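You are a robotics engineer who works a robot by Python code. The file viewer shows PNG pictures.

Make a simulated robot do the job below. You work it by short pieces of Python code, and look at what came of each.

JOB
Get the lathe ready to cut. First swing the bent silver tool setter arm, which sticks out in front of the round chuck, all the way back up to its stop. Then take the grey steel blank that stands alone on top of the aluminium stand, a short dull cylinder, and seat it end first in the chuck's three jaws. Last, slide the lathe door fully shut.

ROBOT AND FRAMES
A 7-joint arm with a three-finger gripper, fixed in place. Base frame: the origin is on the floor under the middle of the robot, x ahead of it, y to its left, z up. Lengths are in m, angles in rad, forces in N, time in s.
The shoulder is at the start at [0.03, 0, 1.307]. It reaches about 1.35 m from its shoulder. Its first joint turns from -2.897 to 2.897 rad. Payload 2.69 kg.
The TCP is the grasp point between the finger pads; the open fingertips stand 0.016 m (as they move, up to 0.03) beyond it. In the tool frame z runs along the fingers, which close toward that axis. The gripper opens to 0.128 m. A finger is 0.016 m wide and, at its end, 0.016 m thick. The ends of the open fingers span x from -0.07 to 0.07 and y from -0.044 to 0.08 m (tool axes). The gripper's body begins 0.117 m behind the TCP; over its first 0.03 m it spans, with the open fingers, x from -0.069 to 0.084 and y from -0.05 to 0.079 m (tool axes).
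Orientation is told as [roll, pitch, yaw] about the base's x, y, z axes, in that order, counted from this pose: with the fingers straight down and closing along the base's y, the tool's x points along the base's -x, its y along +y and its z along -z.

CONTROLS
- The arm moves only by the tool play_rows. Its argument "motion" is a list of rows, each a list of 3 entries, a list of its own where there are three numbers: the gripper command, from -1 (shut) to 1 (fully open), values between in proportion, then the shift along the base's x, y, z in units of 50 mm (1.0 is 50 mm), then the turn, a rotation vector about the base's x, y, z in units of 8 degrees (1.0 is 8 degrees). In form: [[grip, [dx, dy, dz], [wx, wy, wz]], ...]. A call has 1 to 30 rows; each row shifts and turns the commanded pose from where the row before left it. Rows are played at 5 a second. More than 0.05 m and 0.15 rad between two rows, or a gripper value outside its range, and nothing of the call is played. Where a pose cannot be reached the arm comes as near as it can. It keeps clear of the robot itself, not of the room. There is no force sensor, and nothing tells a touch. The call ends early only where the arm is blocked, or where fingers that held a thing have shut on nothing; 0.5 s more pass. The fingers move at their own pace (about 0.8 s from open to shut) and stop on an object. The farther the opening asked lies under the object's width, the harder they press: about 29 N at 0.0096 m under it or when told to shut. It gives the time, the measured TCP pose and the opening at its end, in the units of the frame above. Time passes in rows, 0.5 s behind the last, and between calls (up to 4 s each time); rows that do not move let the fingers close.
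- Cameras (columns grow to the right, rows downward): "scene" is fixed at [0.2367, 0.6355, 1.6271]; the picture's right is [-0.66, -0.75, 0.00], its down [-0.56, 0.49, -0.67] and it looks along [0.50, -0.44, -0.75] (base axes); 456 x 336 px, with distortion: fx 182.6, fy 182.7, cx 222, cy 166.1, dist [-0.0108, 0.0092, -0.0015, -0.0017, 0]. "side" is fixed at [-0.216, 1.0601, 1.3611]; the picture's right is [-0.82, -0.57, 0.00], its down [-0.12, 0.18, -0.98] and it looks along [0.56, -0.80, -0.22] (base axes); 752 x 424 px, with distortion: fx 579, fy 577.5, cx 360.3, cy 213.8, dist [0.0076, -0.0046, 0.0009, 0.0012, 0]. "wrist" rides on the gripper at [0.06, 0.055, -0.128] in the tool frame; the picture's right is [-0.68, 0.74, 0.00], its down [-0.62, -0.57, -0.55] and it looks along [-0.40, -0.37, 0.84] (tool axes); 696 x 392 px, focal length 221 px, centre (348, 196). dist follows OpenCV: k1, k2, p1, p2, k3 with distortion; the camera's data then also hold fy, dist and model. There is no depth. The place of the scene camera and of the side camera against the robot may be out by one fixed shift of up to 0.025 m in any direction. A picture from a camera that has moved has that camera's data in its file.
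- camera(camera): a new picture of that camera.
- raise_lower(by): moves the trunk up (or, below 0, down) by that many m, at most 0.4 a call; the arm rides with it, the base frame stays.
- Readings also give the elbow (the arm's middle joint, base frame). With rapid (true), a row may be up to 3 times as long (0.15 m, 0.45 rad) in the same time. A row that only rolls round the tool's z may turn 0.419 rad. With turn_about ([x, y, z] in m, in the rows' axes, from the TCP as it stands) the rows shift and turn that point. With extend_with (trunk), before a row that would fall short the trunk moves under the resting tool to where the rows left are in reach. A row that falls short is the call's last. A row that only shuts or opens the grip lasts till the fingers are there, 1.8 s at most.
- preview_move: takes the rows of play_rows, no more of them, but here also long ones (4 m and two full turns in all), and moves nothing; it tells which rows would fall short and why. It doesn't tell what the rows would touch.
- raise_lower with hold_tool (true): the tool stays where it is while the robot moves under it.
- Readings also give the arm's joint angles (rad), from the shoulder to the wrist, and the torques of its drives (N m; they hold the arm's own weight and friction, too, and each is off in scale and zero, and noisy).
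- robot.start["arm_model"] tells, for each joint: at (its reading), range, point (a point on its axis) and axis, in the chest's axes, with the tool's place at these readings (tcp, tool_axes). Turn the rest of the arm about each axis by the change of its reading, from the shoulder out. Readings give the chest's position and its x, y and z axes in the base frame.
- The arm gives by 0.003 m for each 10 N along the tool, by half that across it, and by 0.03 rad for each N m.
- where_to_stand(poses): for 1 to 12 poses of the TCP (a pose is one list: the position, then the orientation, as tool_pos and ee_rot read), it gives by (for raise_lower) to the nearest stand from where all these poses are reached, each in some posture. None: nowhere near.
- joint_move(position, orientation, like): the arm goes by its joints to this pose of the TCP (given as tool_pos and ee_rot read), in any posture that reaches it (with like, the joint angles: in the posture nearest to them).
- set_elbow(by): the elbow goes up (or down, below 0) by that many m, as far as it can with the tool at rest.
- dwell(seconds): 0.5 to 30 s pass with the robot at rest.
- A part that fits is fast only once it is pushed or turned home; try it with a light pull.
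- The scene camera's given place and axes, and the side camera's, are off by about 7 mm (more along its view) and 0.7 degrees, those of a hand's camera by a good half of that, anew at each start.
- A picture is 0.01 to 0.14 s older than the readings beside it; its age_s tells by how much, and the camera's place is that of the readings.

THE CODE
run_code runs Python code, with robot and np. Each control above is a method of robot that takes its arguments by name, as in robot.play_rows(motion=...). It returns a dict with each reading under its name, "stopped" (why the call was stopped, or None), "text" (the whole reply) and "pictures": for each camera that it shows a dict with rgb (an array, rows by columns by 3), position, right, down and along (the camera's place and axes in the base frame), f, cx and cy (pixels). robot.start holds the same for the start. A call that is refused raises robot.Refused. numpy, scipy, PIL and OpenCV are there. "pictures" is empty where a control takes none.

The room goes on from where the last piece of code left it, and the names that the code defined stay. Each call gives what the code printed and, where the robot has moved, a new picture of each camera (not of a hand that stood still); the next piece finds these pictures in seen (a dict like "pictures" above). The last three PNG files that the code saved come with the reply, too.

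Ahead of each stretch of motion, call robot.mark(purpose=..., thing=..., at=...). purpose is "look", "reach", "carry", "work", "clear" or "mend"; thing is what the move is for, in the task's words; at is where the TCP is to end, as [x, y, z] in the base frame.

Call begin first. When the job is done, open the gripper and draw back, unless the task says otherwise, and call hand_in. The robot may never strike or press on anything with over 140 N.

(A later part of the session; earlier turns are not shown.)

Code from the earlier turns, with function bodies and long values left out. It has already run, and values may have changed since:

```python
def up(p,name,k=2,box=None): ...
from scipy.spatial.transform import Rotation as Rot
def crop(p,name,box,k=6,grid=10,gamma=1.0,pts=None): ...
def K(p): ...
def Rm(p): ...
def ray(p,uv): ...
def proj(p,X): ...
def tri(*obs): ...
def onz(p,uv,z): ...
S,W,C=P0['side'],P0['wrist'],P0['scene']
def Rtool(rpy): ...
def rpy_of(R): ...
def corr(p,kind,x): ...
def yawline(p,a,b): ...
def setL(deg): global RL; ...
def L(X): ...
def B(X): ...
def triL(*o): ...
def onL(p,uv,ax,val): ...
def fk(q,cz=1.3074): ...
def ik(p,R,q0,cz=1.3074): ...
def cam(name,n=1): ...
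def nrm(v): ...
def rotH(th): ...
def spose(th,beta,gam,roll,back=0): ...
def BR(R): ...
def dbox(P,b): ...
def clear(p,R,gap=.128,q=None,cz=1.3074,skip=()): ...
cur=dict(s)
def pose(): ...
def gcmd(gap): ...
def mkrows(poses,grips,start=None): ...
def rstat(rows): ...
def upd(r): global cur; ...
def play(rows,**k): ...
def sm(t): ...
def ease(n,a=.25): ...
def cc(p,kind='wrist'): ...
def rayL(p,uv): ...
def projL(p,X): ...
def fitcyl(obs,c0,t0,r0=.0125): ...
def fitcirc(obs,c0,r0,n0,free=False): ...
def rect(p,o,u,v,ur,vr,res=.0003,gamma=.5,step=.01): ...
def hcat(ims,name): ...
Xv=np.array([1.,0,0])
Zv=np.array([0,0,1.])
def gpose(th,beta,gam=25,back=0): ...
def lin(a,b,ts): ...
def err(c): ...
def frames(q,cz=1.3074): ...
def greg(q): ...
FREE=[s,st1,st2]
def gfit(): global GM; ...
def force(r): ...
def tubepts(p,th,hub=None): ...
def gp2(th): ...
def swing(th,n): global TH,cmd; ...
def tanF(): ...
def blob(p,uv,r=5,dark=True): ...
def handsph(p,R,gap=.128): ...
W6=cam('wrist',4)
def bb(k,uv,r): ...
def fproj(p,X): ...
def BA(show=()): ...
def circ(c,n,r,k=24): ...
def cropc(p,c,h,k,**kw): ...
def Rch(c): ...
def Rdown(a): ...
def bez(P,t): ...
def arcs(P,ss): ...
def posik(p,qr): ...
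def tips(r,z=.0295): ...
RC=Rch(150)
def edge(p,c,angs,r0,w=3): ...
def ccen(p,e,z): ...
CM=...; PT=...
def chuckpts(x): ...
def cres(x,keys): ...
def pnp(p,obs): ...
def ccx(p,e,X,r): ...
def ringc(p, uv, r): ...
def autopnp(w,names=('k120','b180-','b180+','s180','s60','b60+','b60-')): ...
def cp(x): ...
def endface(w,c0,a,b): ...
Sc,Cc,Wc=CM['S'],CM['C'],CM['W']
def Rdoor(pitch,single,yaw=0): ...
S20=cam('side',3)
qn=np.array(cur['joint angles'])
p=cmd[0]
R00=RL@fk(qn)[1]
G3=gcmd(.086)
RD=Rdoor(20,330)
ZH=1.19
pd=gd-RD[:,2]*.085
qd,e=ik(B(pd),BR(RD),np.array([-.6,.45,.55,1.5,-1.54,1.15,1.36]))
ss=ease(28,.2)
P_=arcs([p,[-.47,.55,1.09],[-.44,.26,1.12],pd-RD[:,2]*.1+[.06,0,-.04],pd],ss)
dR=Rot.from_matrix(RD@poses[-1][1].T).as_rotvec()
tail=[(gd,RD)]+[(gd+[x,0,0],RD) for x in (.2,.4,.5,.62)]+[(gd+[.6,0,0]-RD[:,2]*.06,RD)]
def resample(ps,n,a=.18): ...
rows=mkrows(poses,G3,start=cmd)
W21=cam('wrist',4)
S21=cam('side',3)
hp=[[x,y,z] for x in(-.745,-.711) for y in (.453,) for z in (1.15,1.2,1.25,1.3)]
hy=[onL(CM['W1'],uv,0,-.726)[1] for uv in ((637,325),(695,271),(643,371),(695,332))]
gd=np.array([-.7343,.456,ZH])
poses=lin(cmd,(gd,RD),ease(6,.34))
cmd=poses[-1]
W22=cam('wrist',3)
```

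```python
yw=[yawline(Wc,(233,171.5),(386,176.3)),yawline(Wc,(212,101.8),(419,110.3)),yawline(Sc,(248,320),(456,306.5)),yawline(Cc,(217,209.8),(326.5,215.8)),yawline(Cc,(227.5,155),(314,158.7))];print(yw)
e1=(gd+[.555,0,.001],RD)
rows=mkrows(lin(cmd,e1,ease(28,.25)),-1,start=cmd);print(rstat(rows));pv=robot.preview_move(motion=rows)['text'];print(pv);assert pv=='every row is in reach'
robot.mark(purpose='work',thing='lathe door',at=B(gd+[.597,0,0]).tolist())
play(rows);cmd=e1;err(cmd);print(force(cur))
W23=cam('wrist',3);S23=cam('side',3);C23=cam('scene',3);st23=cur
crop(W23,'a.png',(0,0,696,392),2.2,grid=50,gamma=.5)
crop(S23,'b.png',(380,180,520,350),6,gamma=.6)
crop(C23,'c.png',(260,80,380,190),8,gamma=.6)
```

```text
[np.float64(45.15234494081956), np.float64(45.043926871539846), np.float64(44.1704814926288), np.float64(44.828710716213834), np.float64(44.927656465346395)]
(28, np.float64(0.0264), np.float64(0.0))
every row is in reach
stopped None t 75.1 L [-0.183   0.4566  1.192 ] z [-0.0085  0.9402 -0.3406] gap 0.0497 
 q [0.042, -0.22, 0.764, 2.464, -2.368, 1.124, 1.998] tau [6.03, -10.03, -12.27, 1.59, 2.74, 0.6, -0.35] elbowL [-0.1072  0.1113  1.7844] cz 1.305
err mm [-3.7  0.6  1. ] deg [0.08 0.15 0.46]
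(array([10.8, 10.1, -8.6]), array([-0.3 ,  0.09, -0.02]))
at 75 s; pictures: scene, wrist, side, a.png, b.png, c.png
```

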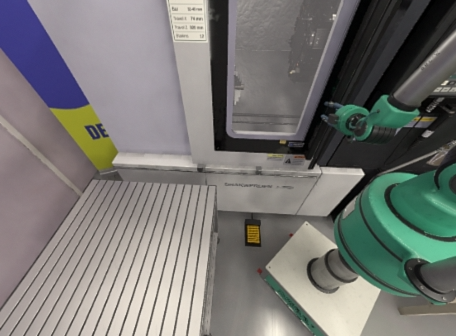

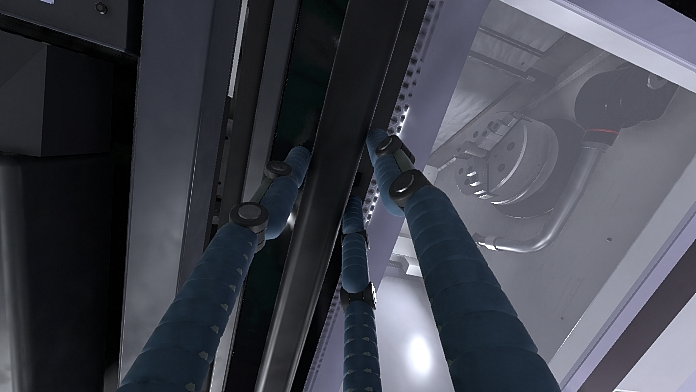

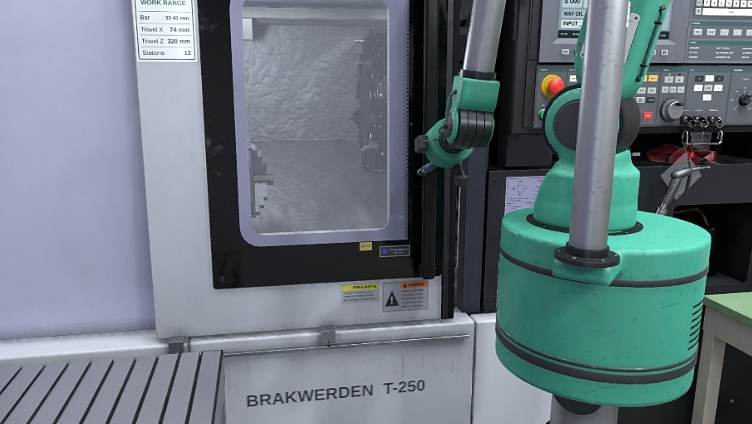

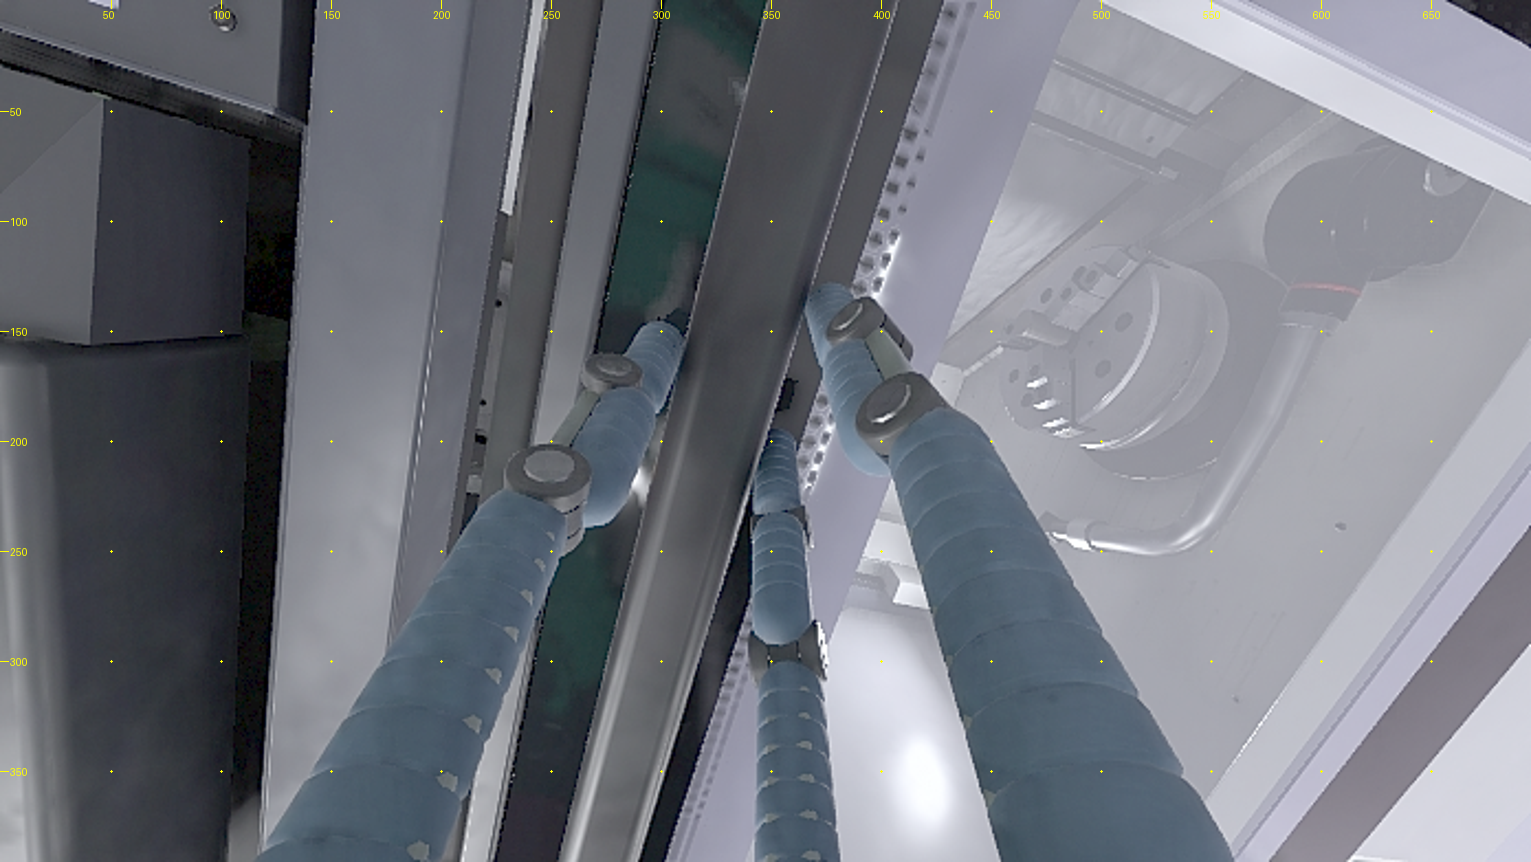

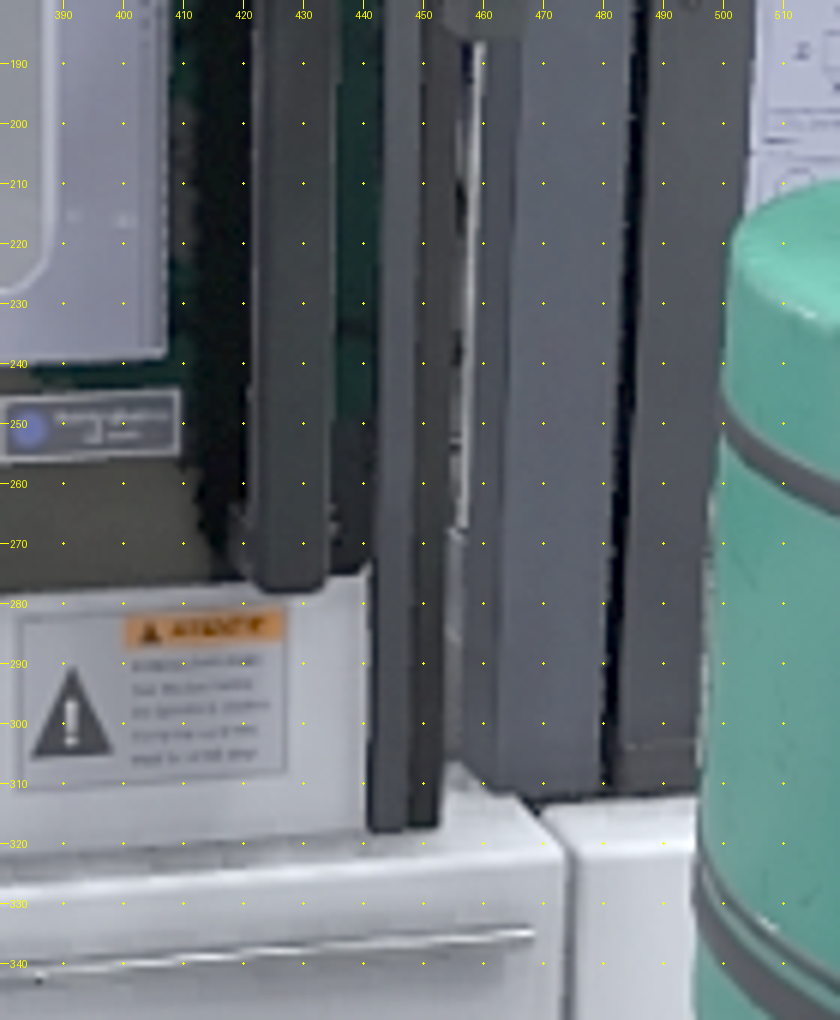

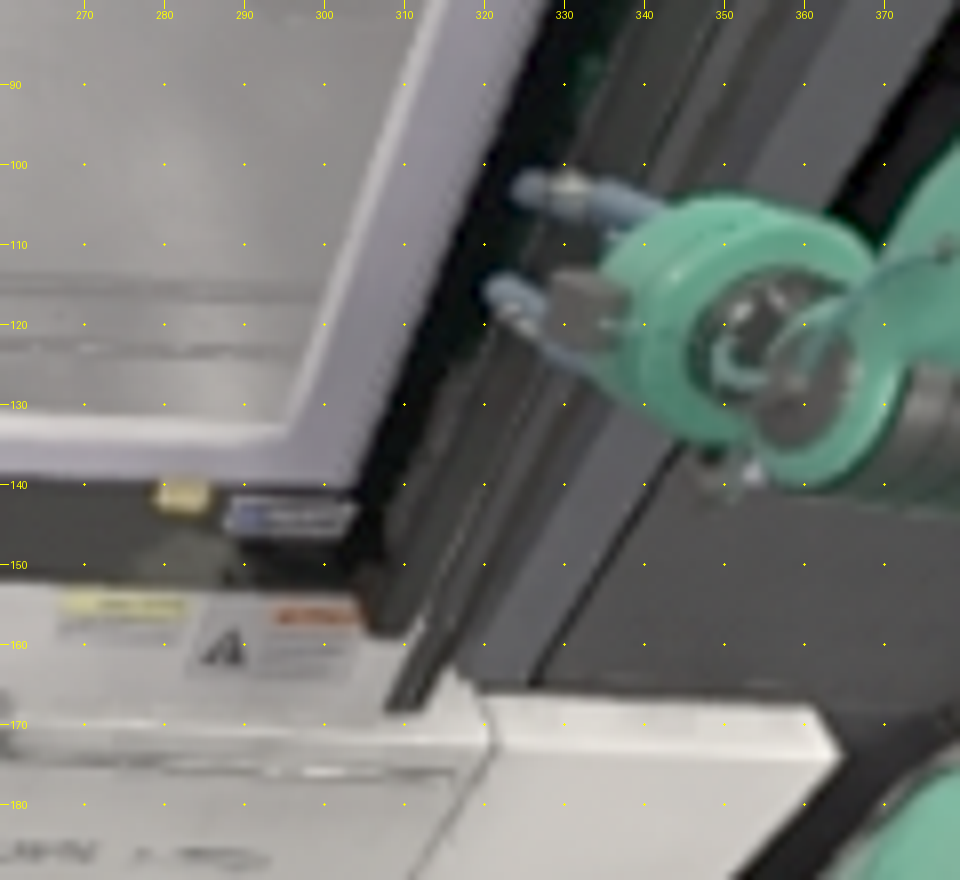

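```python
robot.mark(purpose='work',thing='lathe door',at=B(gd+[.597,0,0]).tolist())
for dx,n in ((.048,7),(.012,2),(.012,2)):
    e2=(cmd[0]+[dx,0,0],RD);play(mkrows(lin(cmd,e2,ease(n,.35)),-1,start=cmd));cmd=e2;err(cmd);print(force(cur))
    if cmd[0][0]-pose()[0][0]>.009 or cur['stopped']: break
W24=cam('wrist',3);S24=cam('side',3);st24=cur
crop(W24,'a.png',(0,0,696,392),2.2,grid=50,gamma=.5)
crop(S24,'b.png',(380,180,520,350),6,gamma=.6)
```

```text
stopped None t 76.7 L [-0.1469  0.4554  1.1926] z [-0.0195  0.9401 -0.3403] gap 0.0504 
 q [0.187, -0.286, 0.784, 2.506, -2.534, 1.108, 2.019] tau [32.27, -7.75, -6.13, 8.96, 15.2, 3.87, -0.14] elbowL [-0.0731  0.097   1.786 ] cz 1.2998
err mm [-15.6  -0.6   1.6] deg [0.1  0.27 1.09]
(array([64.8, 28. , -8.6]), array([0.13, 0.5 , 0.69]))
at 77 s; pictures: scene, wrist, side, a.png, b.png
```

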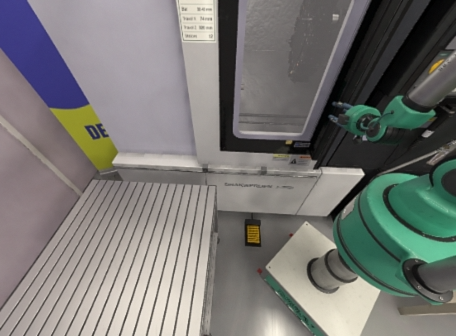

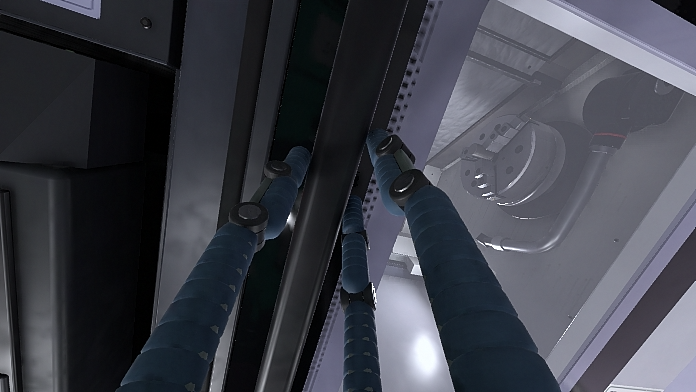

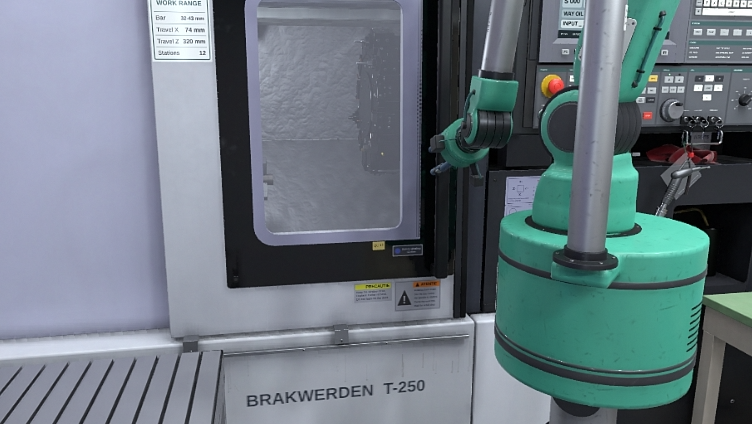

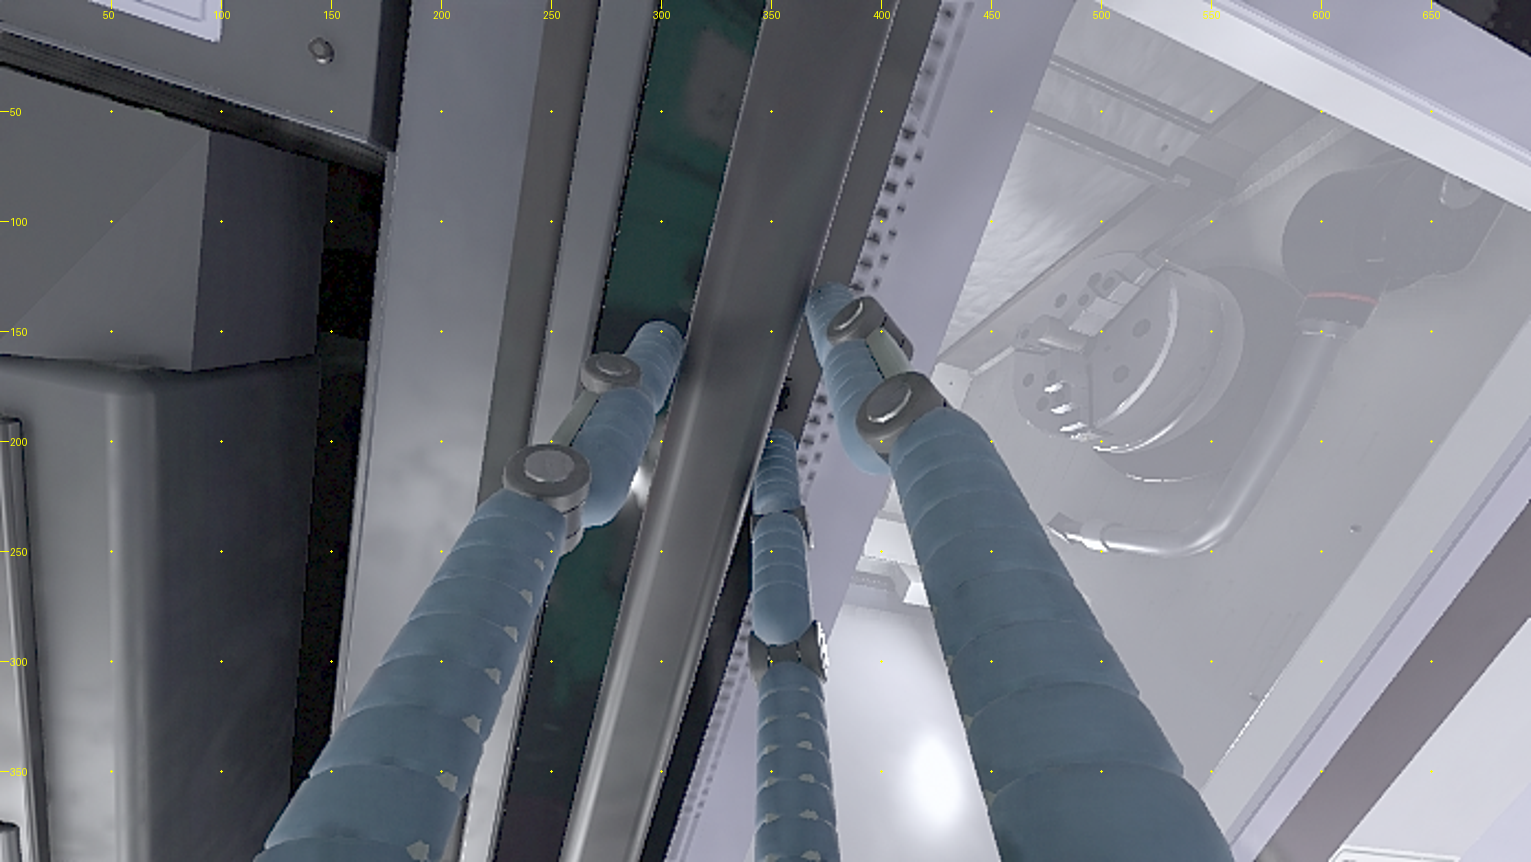

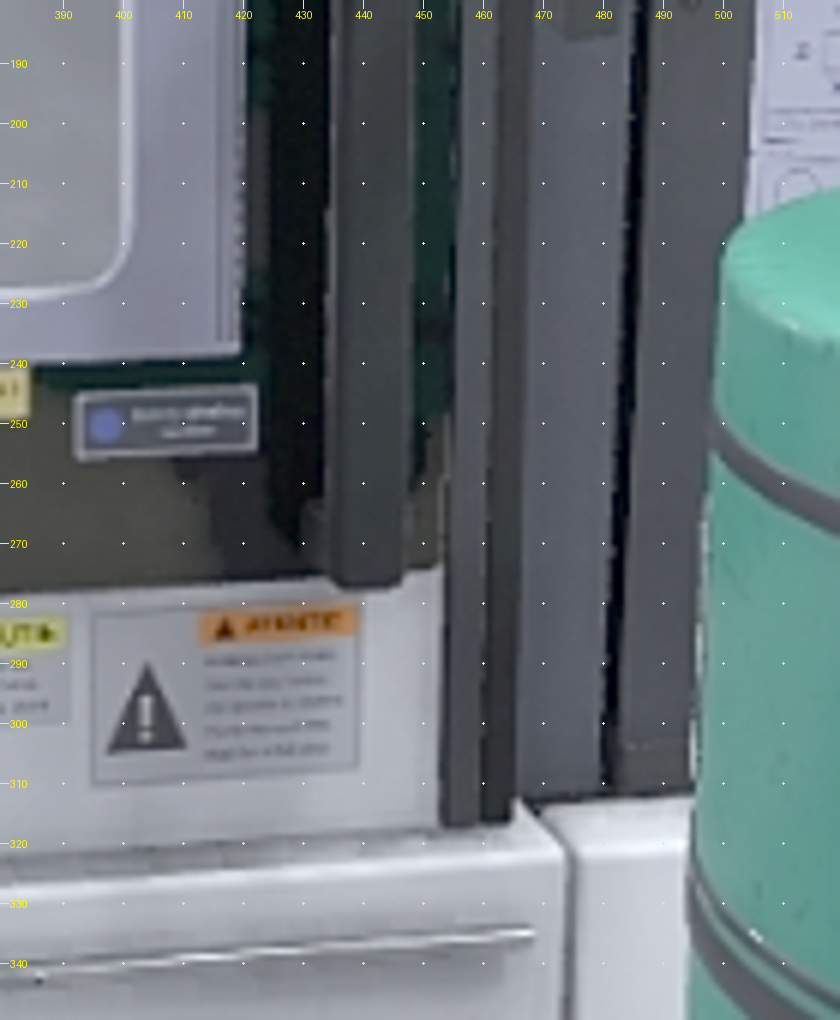

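```python
hcat([rect(cc(w),[0,.553,0],Xv,Zv,(-.13,.04),(1.08,1.2),.00025,gamma=.45) for w in (W23,W24)],'a.png')
hcat([rect(cc(w),[0,.51,0],Xv,Zv,(-.13,.04),(1.08,1.2),.00025,gamma=.45) for w in (W23,W24)],'b.png')
hcat([rect(cc(w,'side'),[0,y,0],Xv,Zv,(-.13,.04),(.70,.82),.00025,gamma=.5) for w,y in ((S,.553),(S24,.51))],'c.png')
print(onL(Sc,(397,250.4),1,L(PT['blue'])[1])-L(PT['blue']))
```

```text
[ 0.5869  0.     -0.0009]
at 77 s; pictures: a.png, b.png, c.png
```

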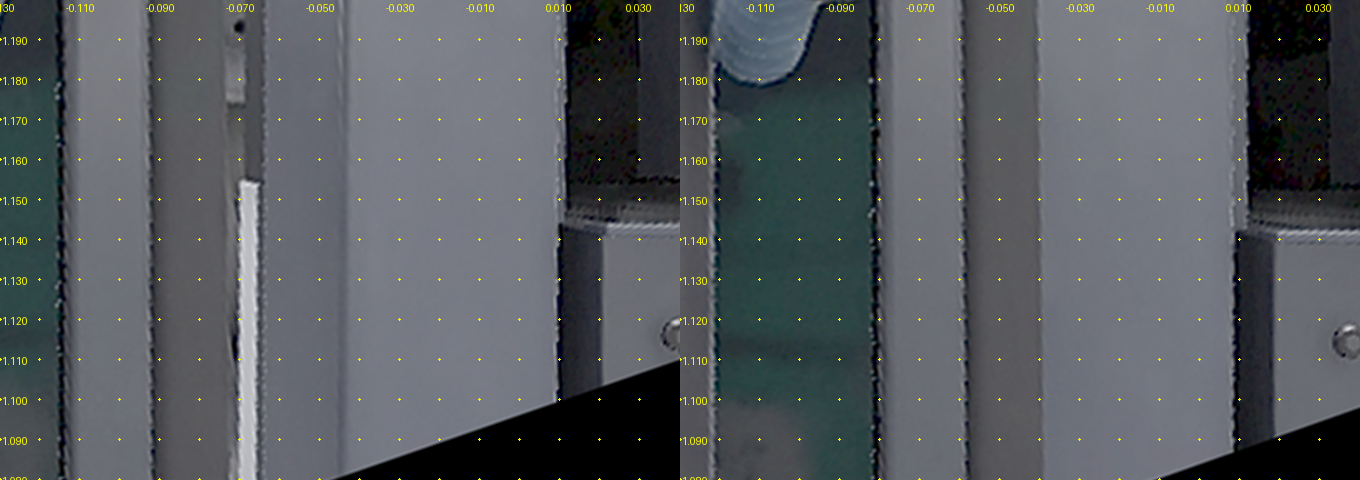

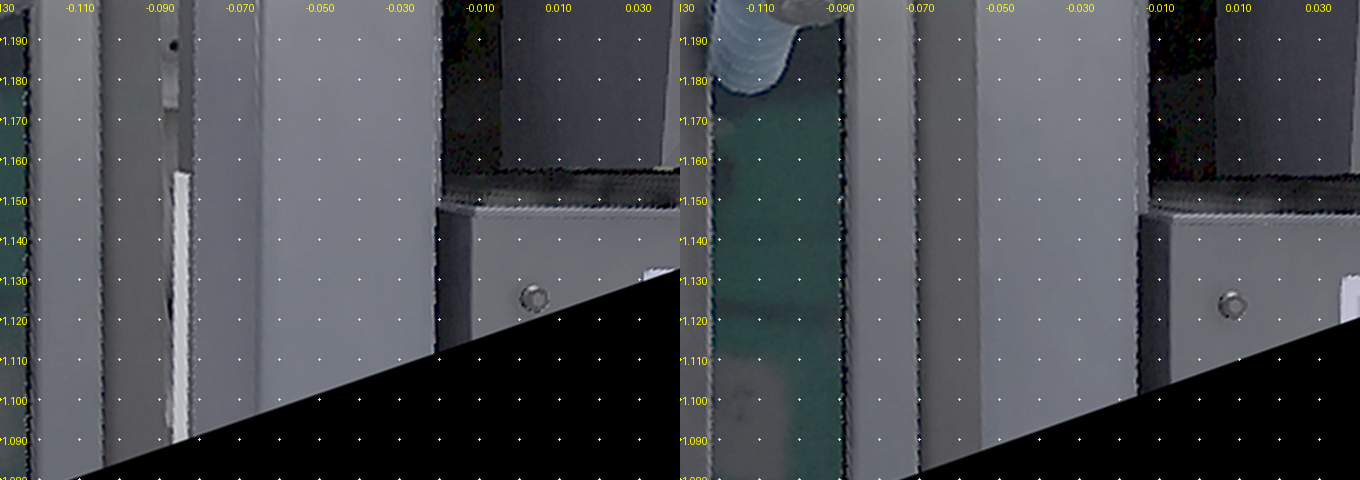

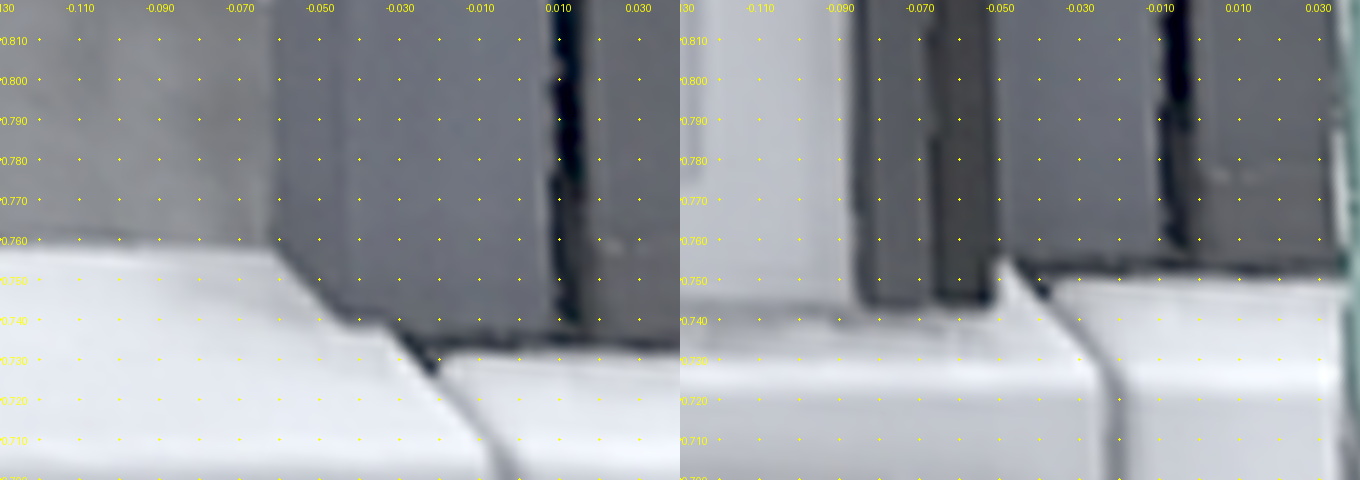

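```python
print('plate tip',triL((CM['W9'],(202.5,232)),(CM['W6'],(575.5,119))),triL((CM['W9'],(202.5,244)),(CM['W6'],(594,110.5))))
print('block',triL((Sc,(454,267.5)),(Cc,(318,145))),triL((Sc,(456.5,285)),(Cc,(318,152.5))),[onL(Sc,(453.7,275),1,y) for y in(.58,.6,.62)])
p,R=pose();z=RD[:,2]
p0=np.array([p[0]+.001,cmd[0][1],cmd[0][2]])
back=arcs([p0,p0-z*.07,p0-z*.095+[-.01,0,0],p0-z*.125+[-.13,0,.0]],ease(11,.3))
for X in back: print(X)
rows1=mkrows(lin(cmd,(p0,RD),[.5,1]),-1,start=cmd)+[[1,[0,0,0],[0,0,0]]]
rows2=mkrows([(X,RD) for X in back],1,start=(p0,RD))
print(robot.preview_move(motion=rows1+rows2)['text'])
```

```text
plate tip (array([-0.6451,  0.6223,  0.8339]), [[0.2, -0.2], [0.5, -0.0]]) (array([-0.64  ,  0.6227,  0.808 ]), [[-0.2, 0.2], [-0.5, 0.0]])
block (array([-0.0496,  0.6275,  0.8455]), [[-1.5, 0.7], [0.8, -0.1]]) (array([-0.0452,  0.6017,  0.8024]), [[-0.1, 0.0], [0.1, -0.0]]) [array([-0.0623,  0.58  ,  0.8412]), array([-0.0551,  0.6   ,  0.8341]), array([-0.0479,  0.62  ,  0.827 ])]
[-0.1459  0.4523  1.1924]
[-0.1461  0.441   1.1965]
[-0.1477  0.4223  1.2032]
[-0.1547  0.3986  1.2119]
[-0.1704  0.379   1.219 ]
[-0.1922  0.3652  1.2241]
[-0.2163  0.3553  1.2277]
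[-0.2412  0.3474  1.2305]
[-0.2604  0.3423  1.2324]
[-0.272   0.3395  1.2334]
[-0.2759  0.3385  1.2338]
every row is in reach
at 77 s; pictures: scene, wrist, side
```

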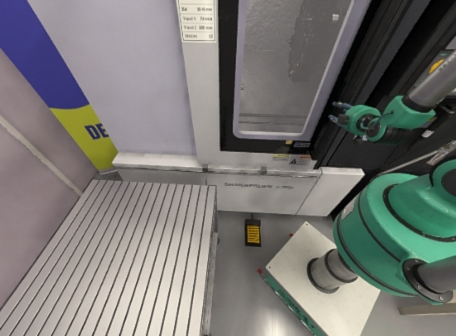

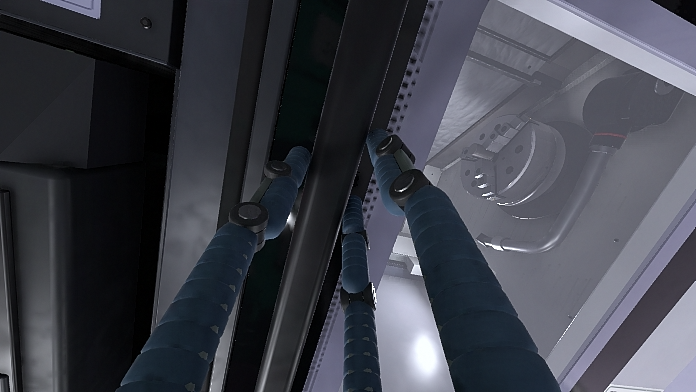

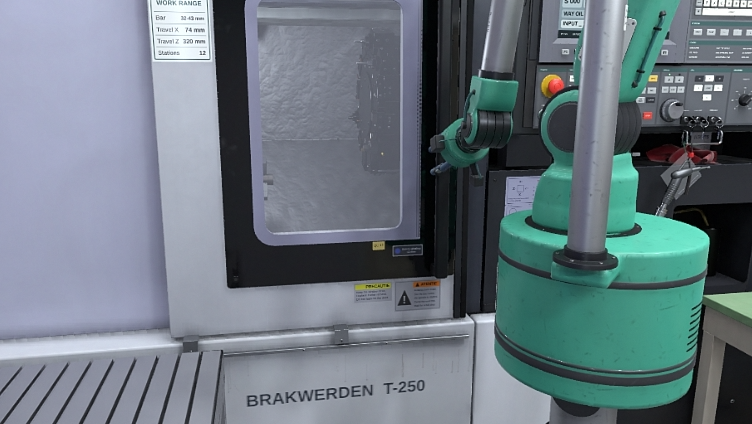

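```python
rows1=mkrows(lin(cmd,(p0,RD),[.5,1]),-1,start=cmd)+[[G3,[0,0,0],[0,0,0]]]
rows2=mkrows([(X,RD) for X in back],[G3]+[1]*10,start=(p0,RD))
robot.mark(purpose='clear',thing='lathe door',at=B(back[-1]).tolist())
play(rows1+rows2);cmd=(back[-1],RD);err(cmd)
W25=cam('wrist',4);S25=cam('side',4)
def bluec(w):
    a=w['rgb'][244:257,391:404].astype(float);m=np.clip(a[...,2]-a[...,0]-25,0,None);Y,X=np.mgrid[244:257,391:404];return (m*X).sum()/m.sum(),(m*Y).sum()/m.sum()
print(bluec(S24),bluec(S25))
hcat([rect(cc(S_,'side'),[0,.9093,0],Xv,Zv,(-.63,-.48),(1.04,1.13),.0002,gamma=.9) for S_ in (S20,S25)],'a.png')
hcat([rect(cc(w),[0,.7195,0],Xv,Zv,(-.80,-.52),(.92,1.34),.0006,step=.02,gamma=.8) for w in (W24,W25)],'b.png')
```

```text
stopped None t 80.4 L [-0.2745  0.3366  1.2335] z [-0.0016  0.9403 -0.3403] gap 0.1271 
 q [-0.579, -0.323, 0.707, 2.442, -1.653, 1.176, 1.761] tau [0.59, -10.56, -16.36, -3.55, -0.63, 1.86, -0.44] elbowL [-0.0758  0.0328  1.7976] cz 1.2986
err mm [ 1.4 -2.  -0.3] deg [0.11 0.26 0.  ]
(np.float64(397.1913946587537), np.float64(250.4080118694362)) (np.float64(397.1728813559322), np.float64(250.42146892655367))
at 80 s; pictures: scene, wrist, side, a.png, b.png
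```

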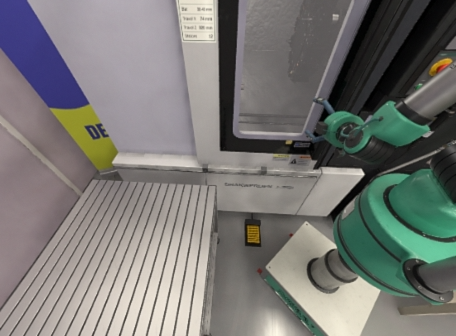

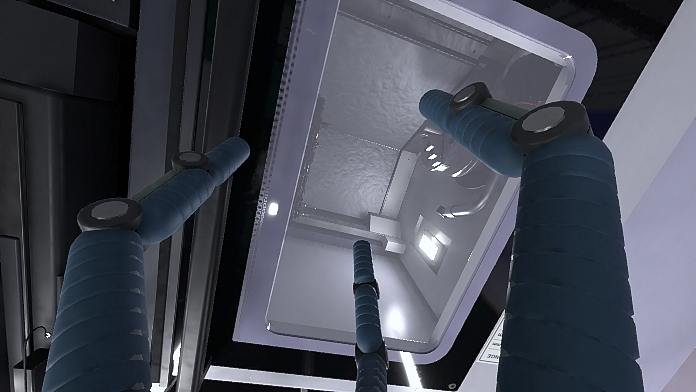

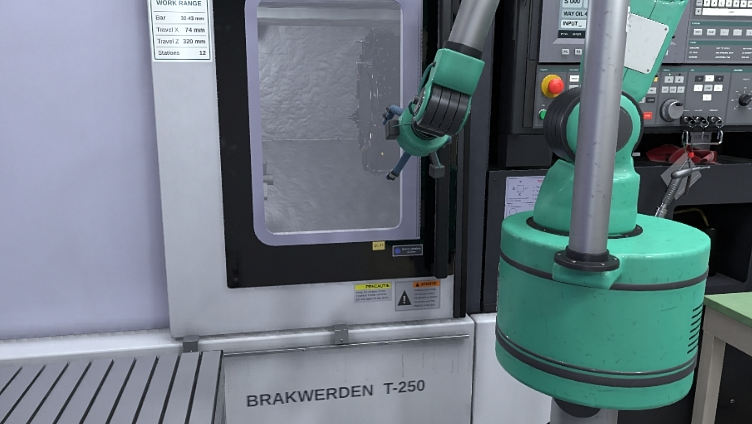

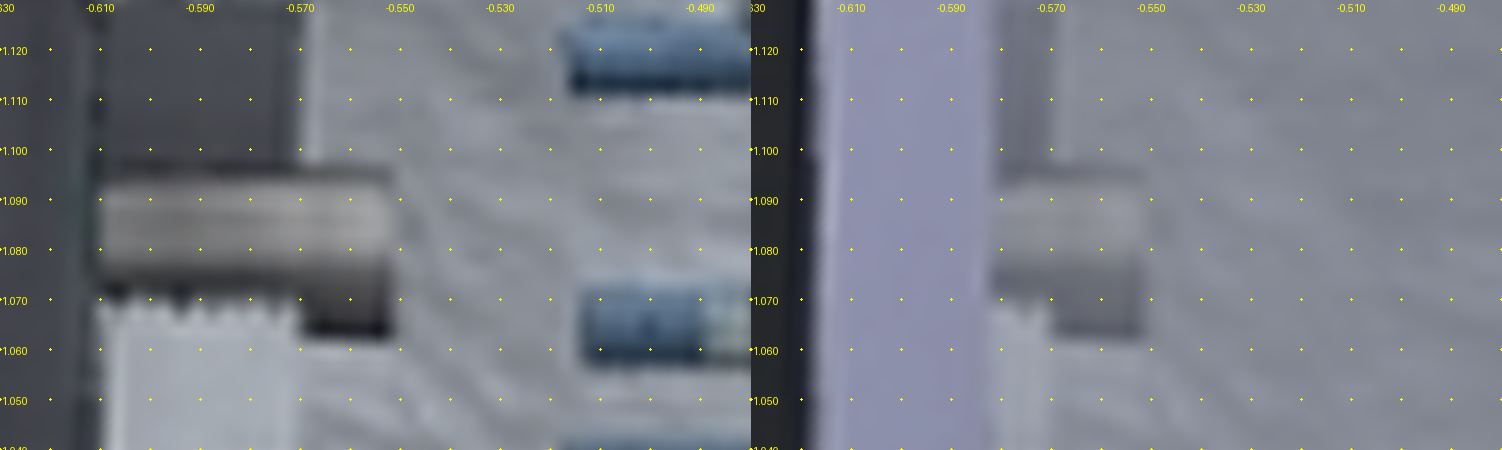

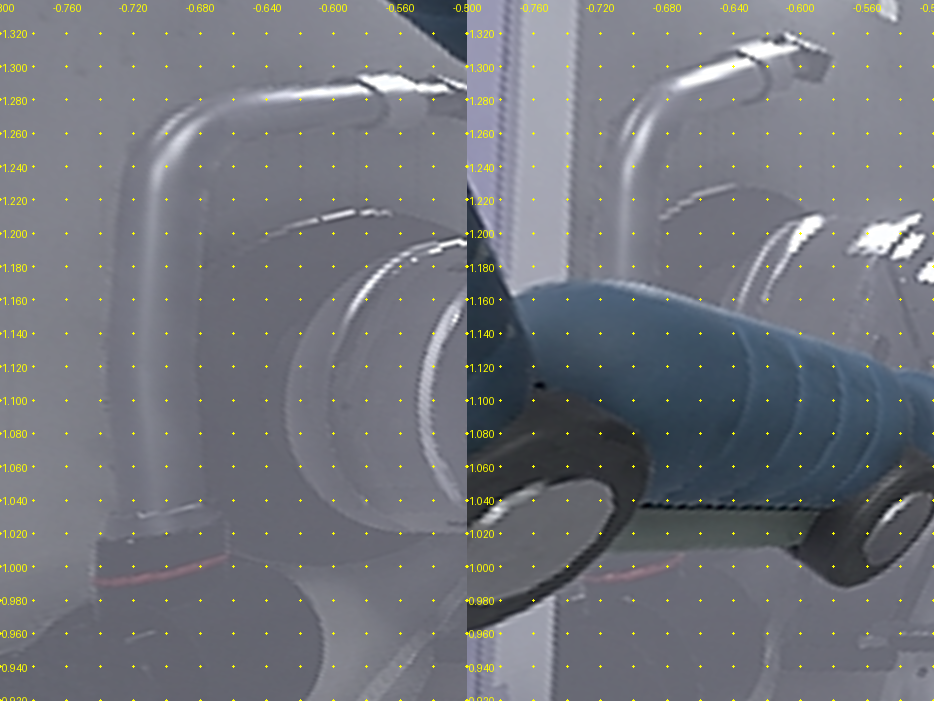

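```python
hcat([rect(cc(w),[0,.838,0],Xv,Zv,(-.80,-.66),(1.23,1.37),.0003,step=.01,gamma=g_) for w,g_ in ((W6,.6),(W24,1),(W25,1))],'a.png')
```

```text
at 80 s; pictures: a.png
```

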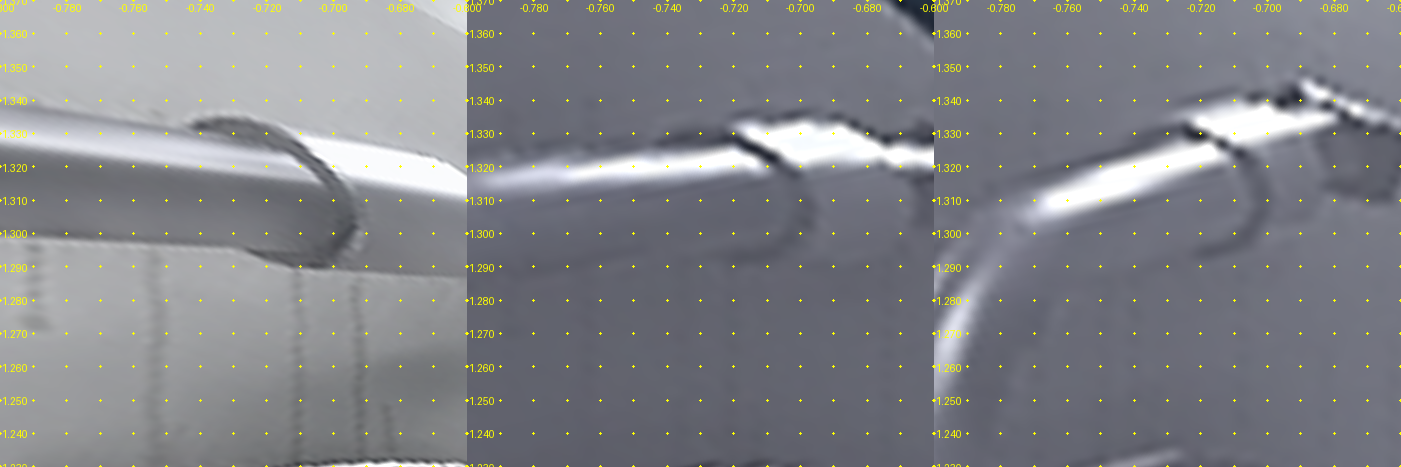

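Request:
hand_in()

```text
Handed in.
```

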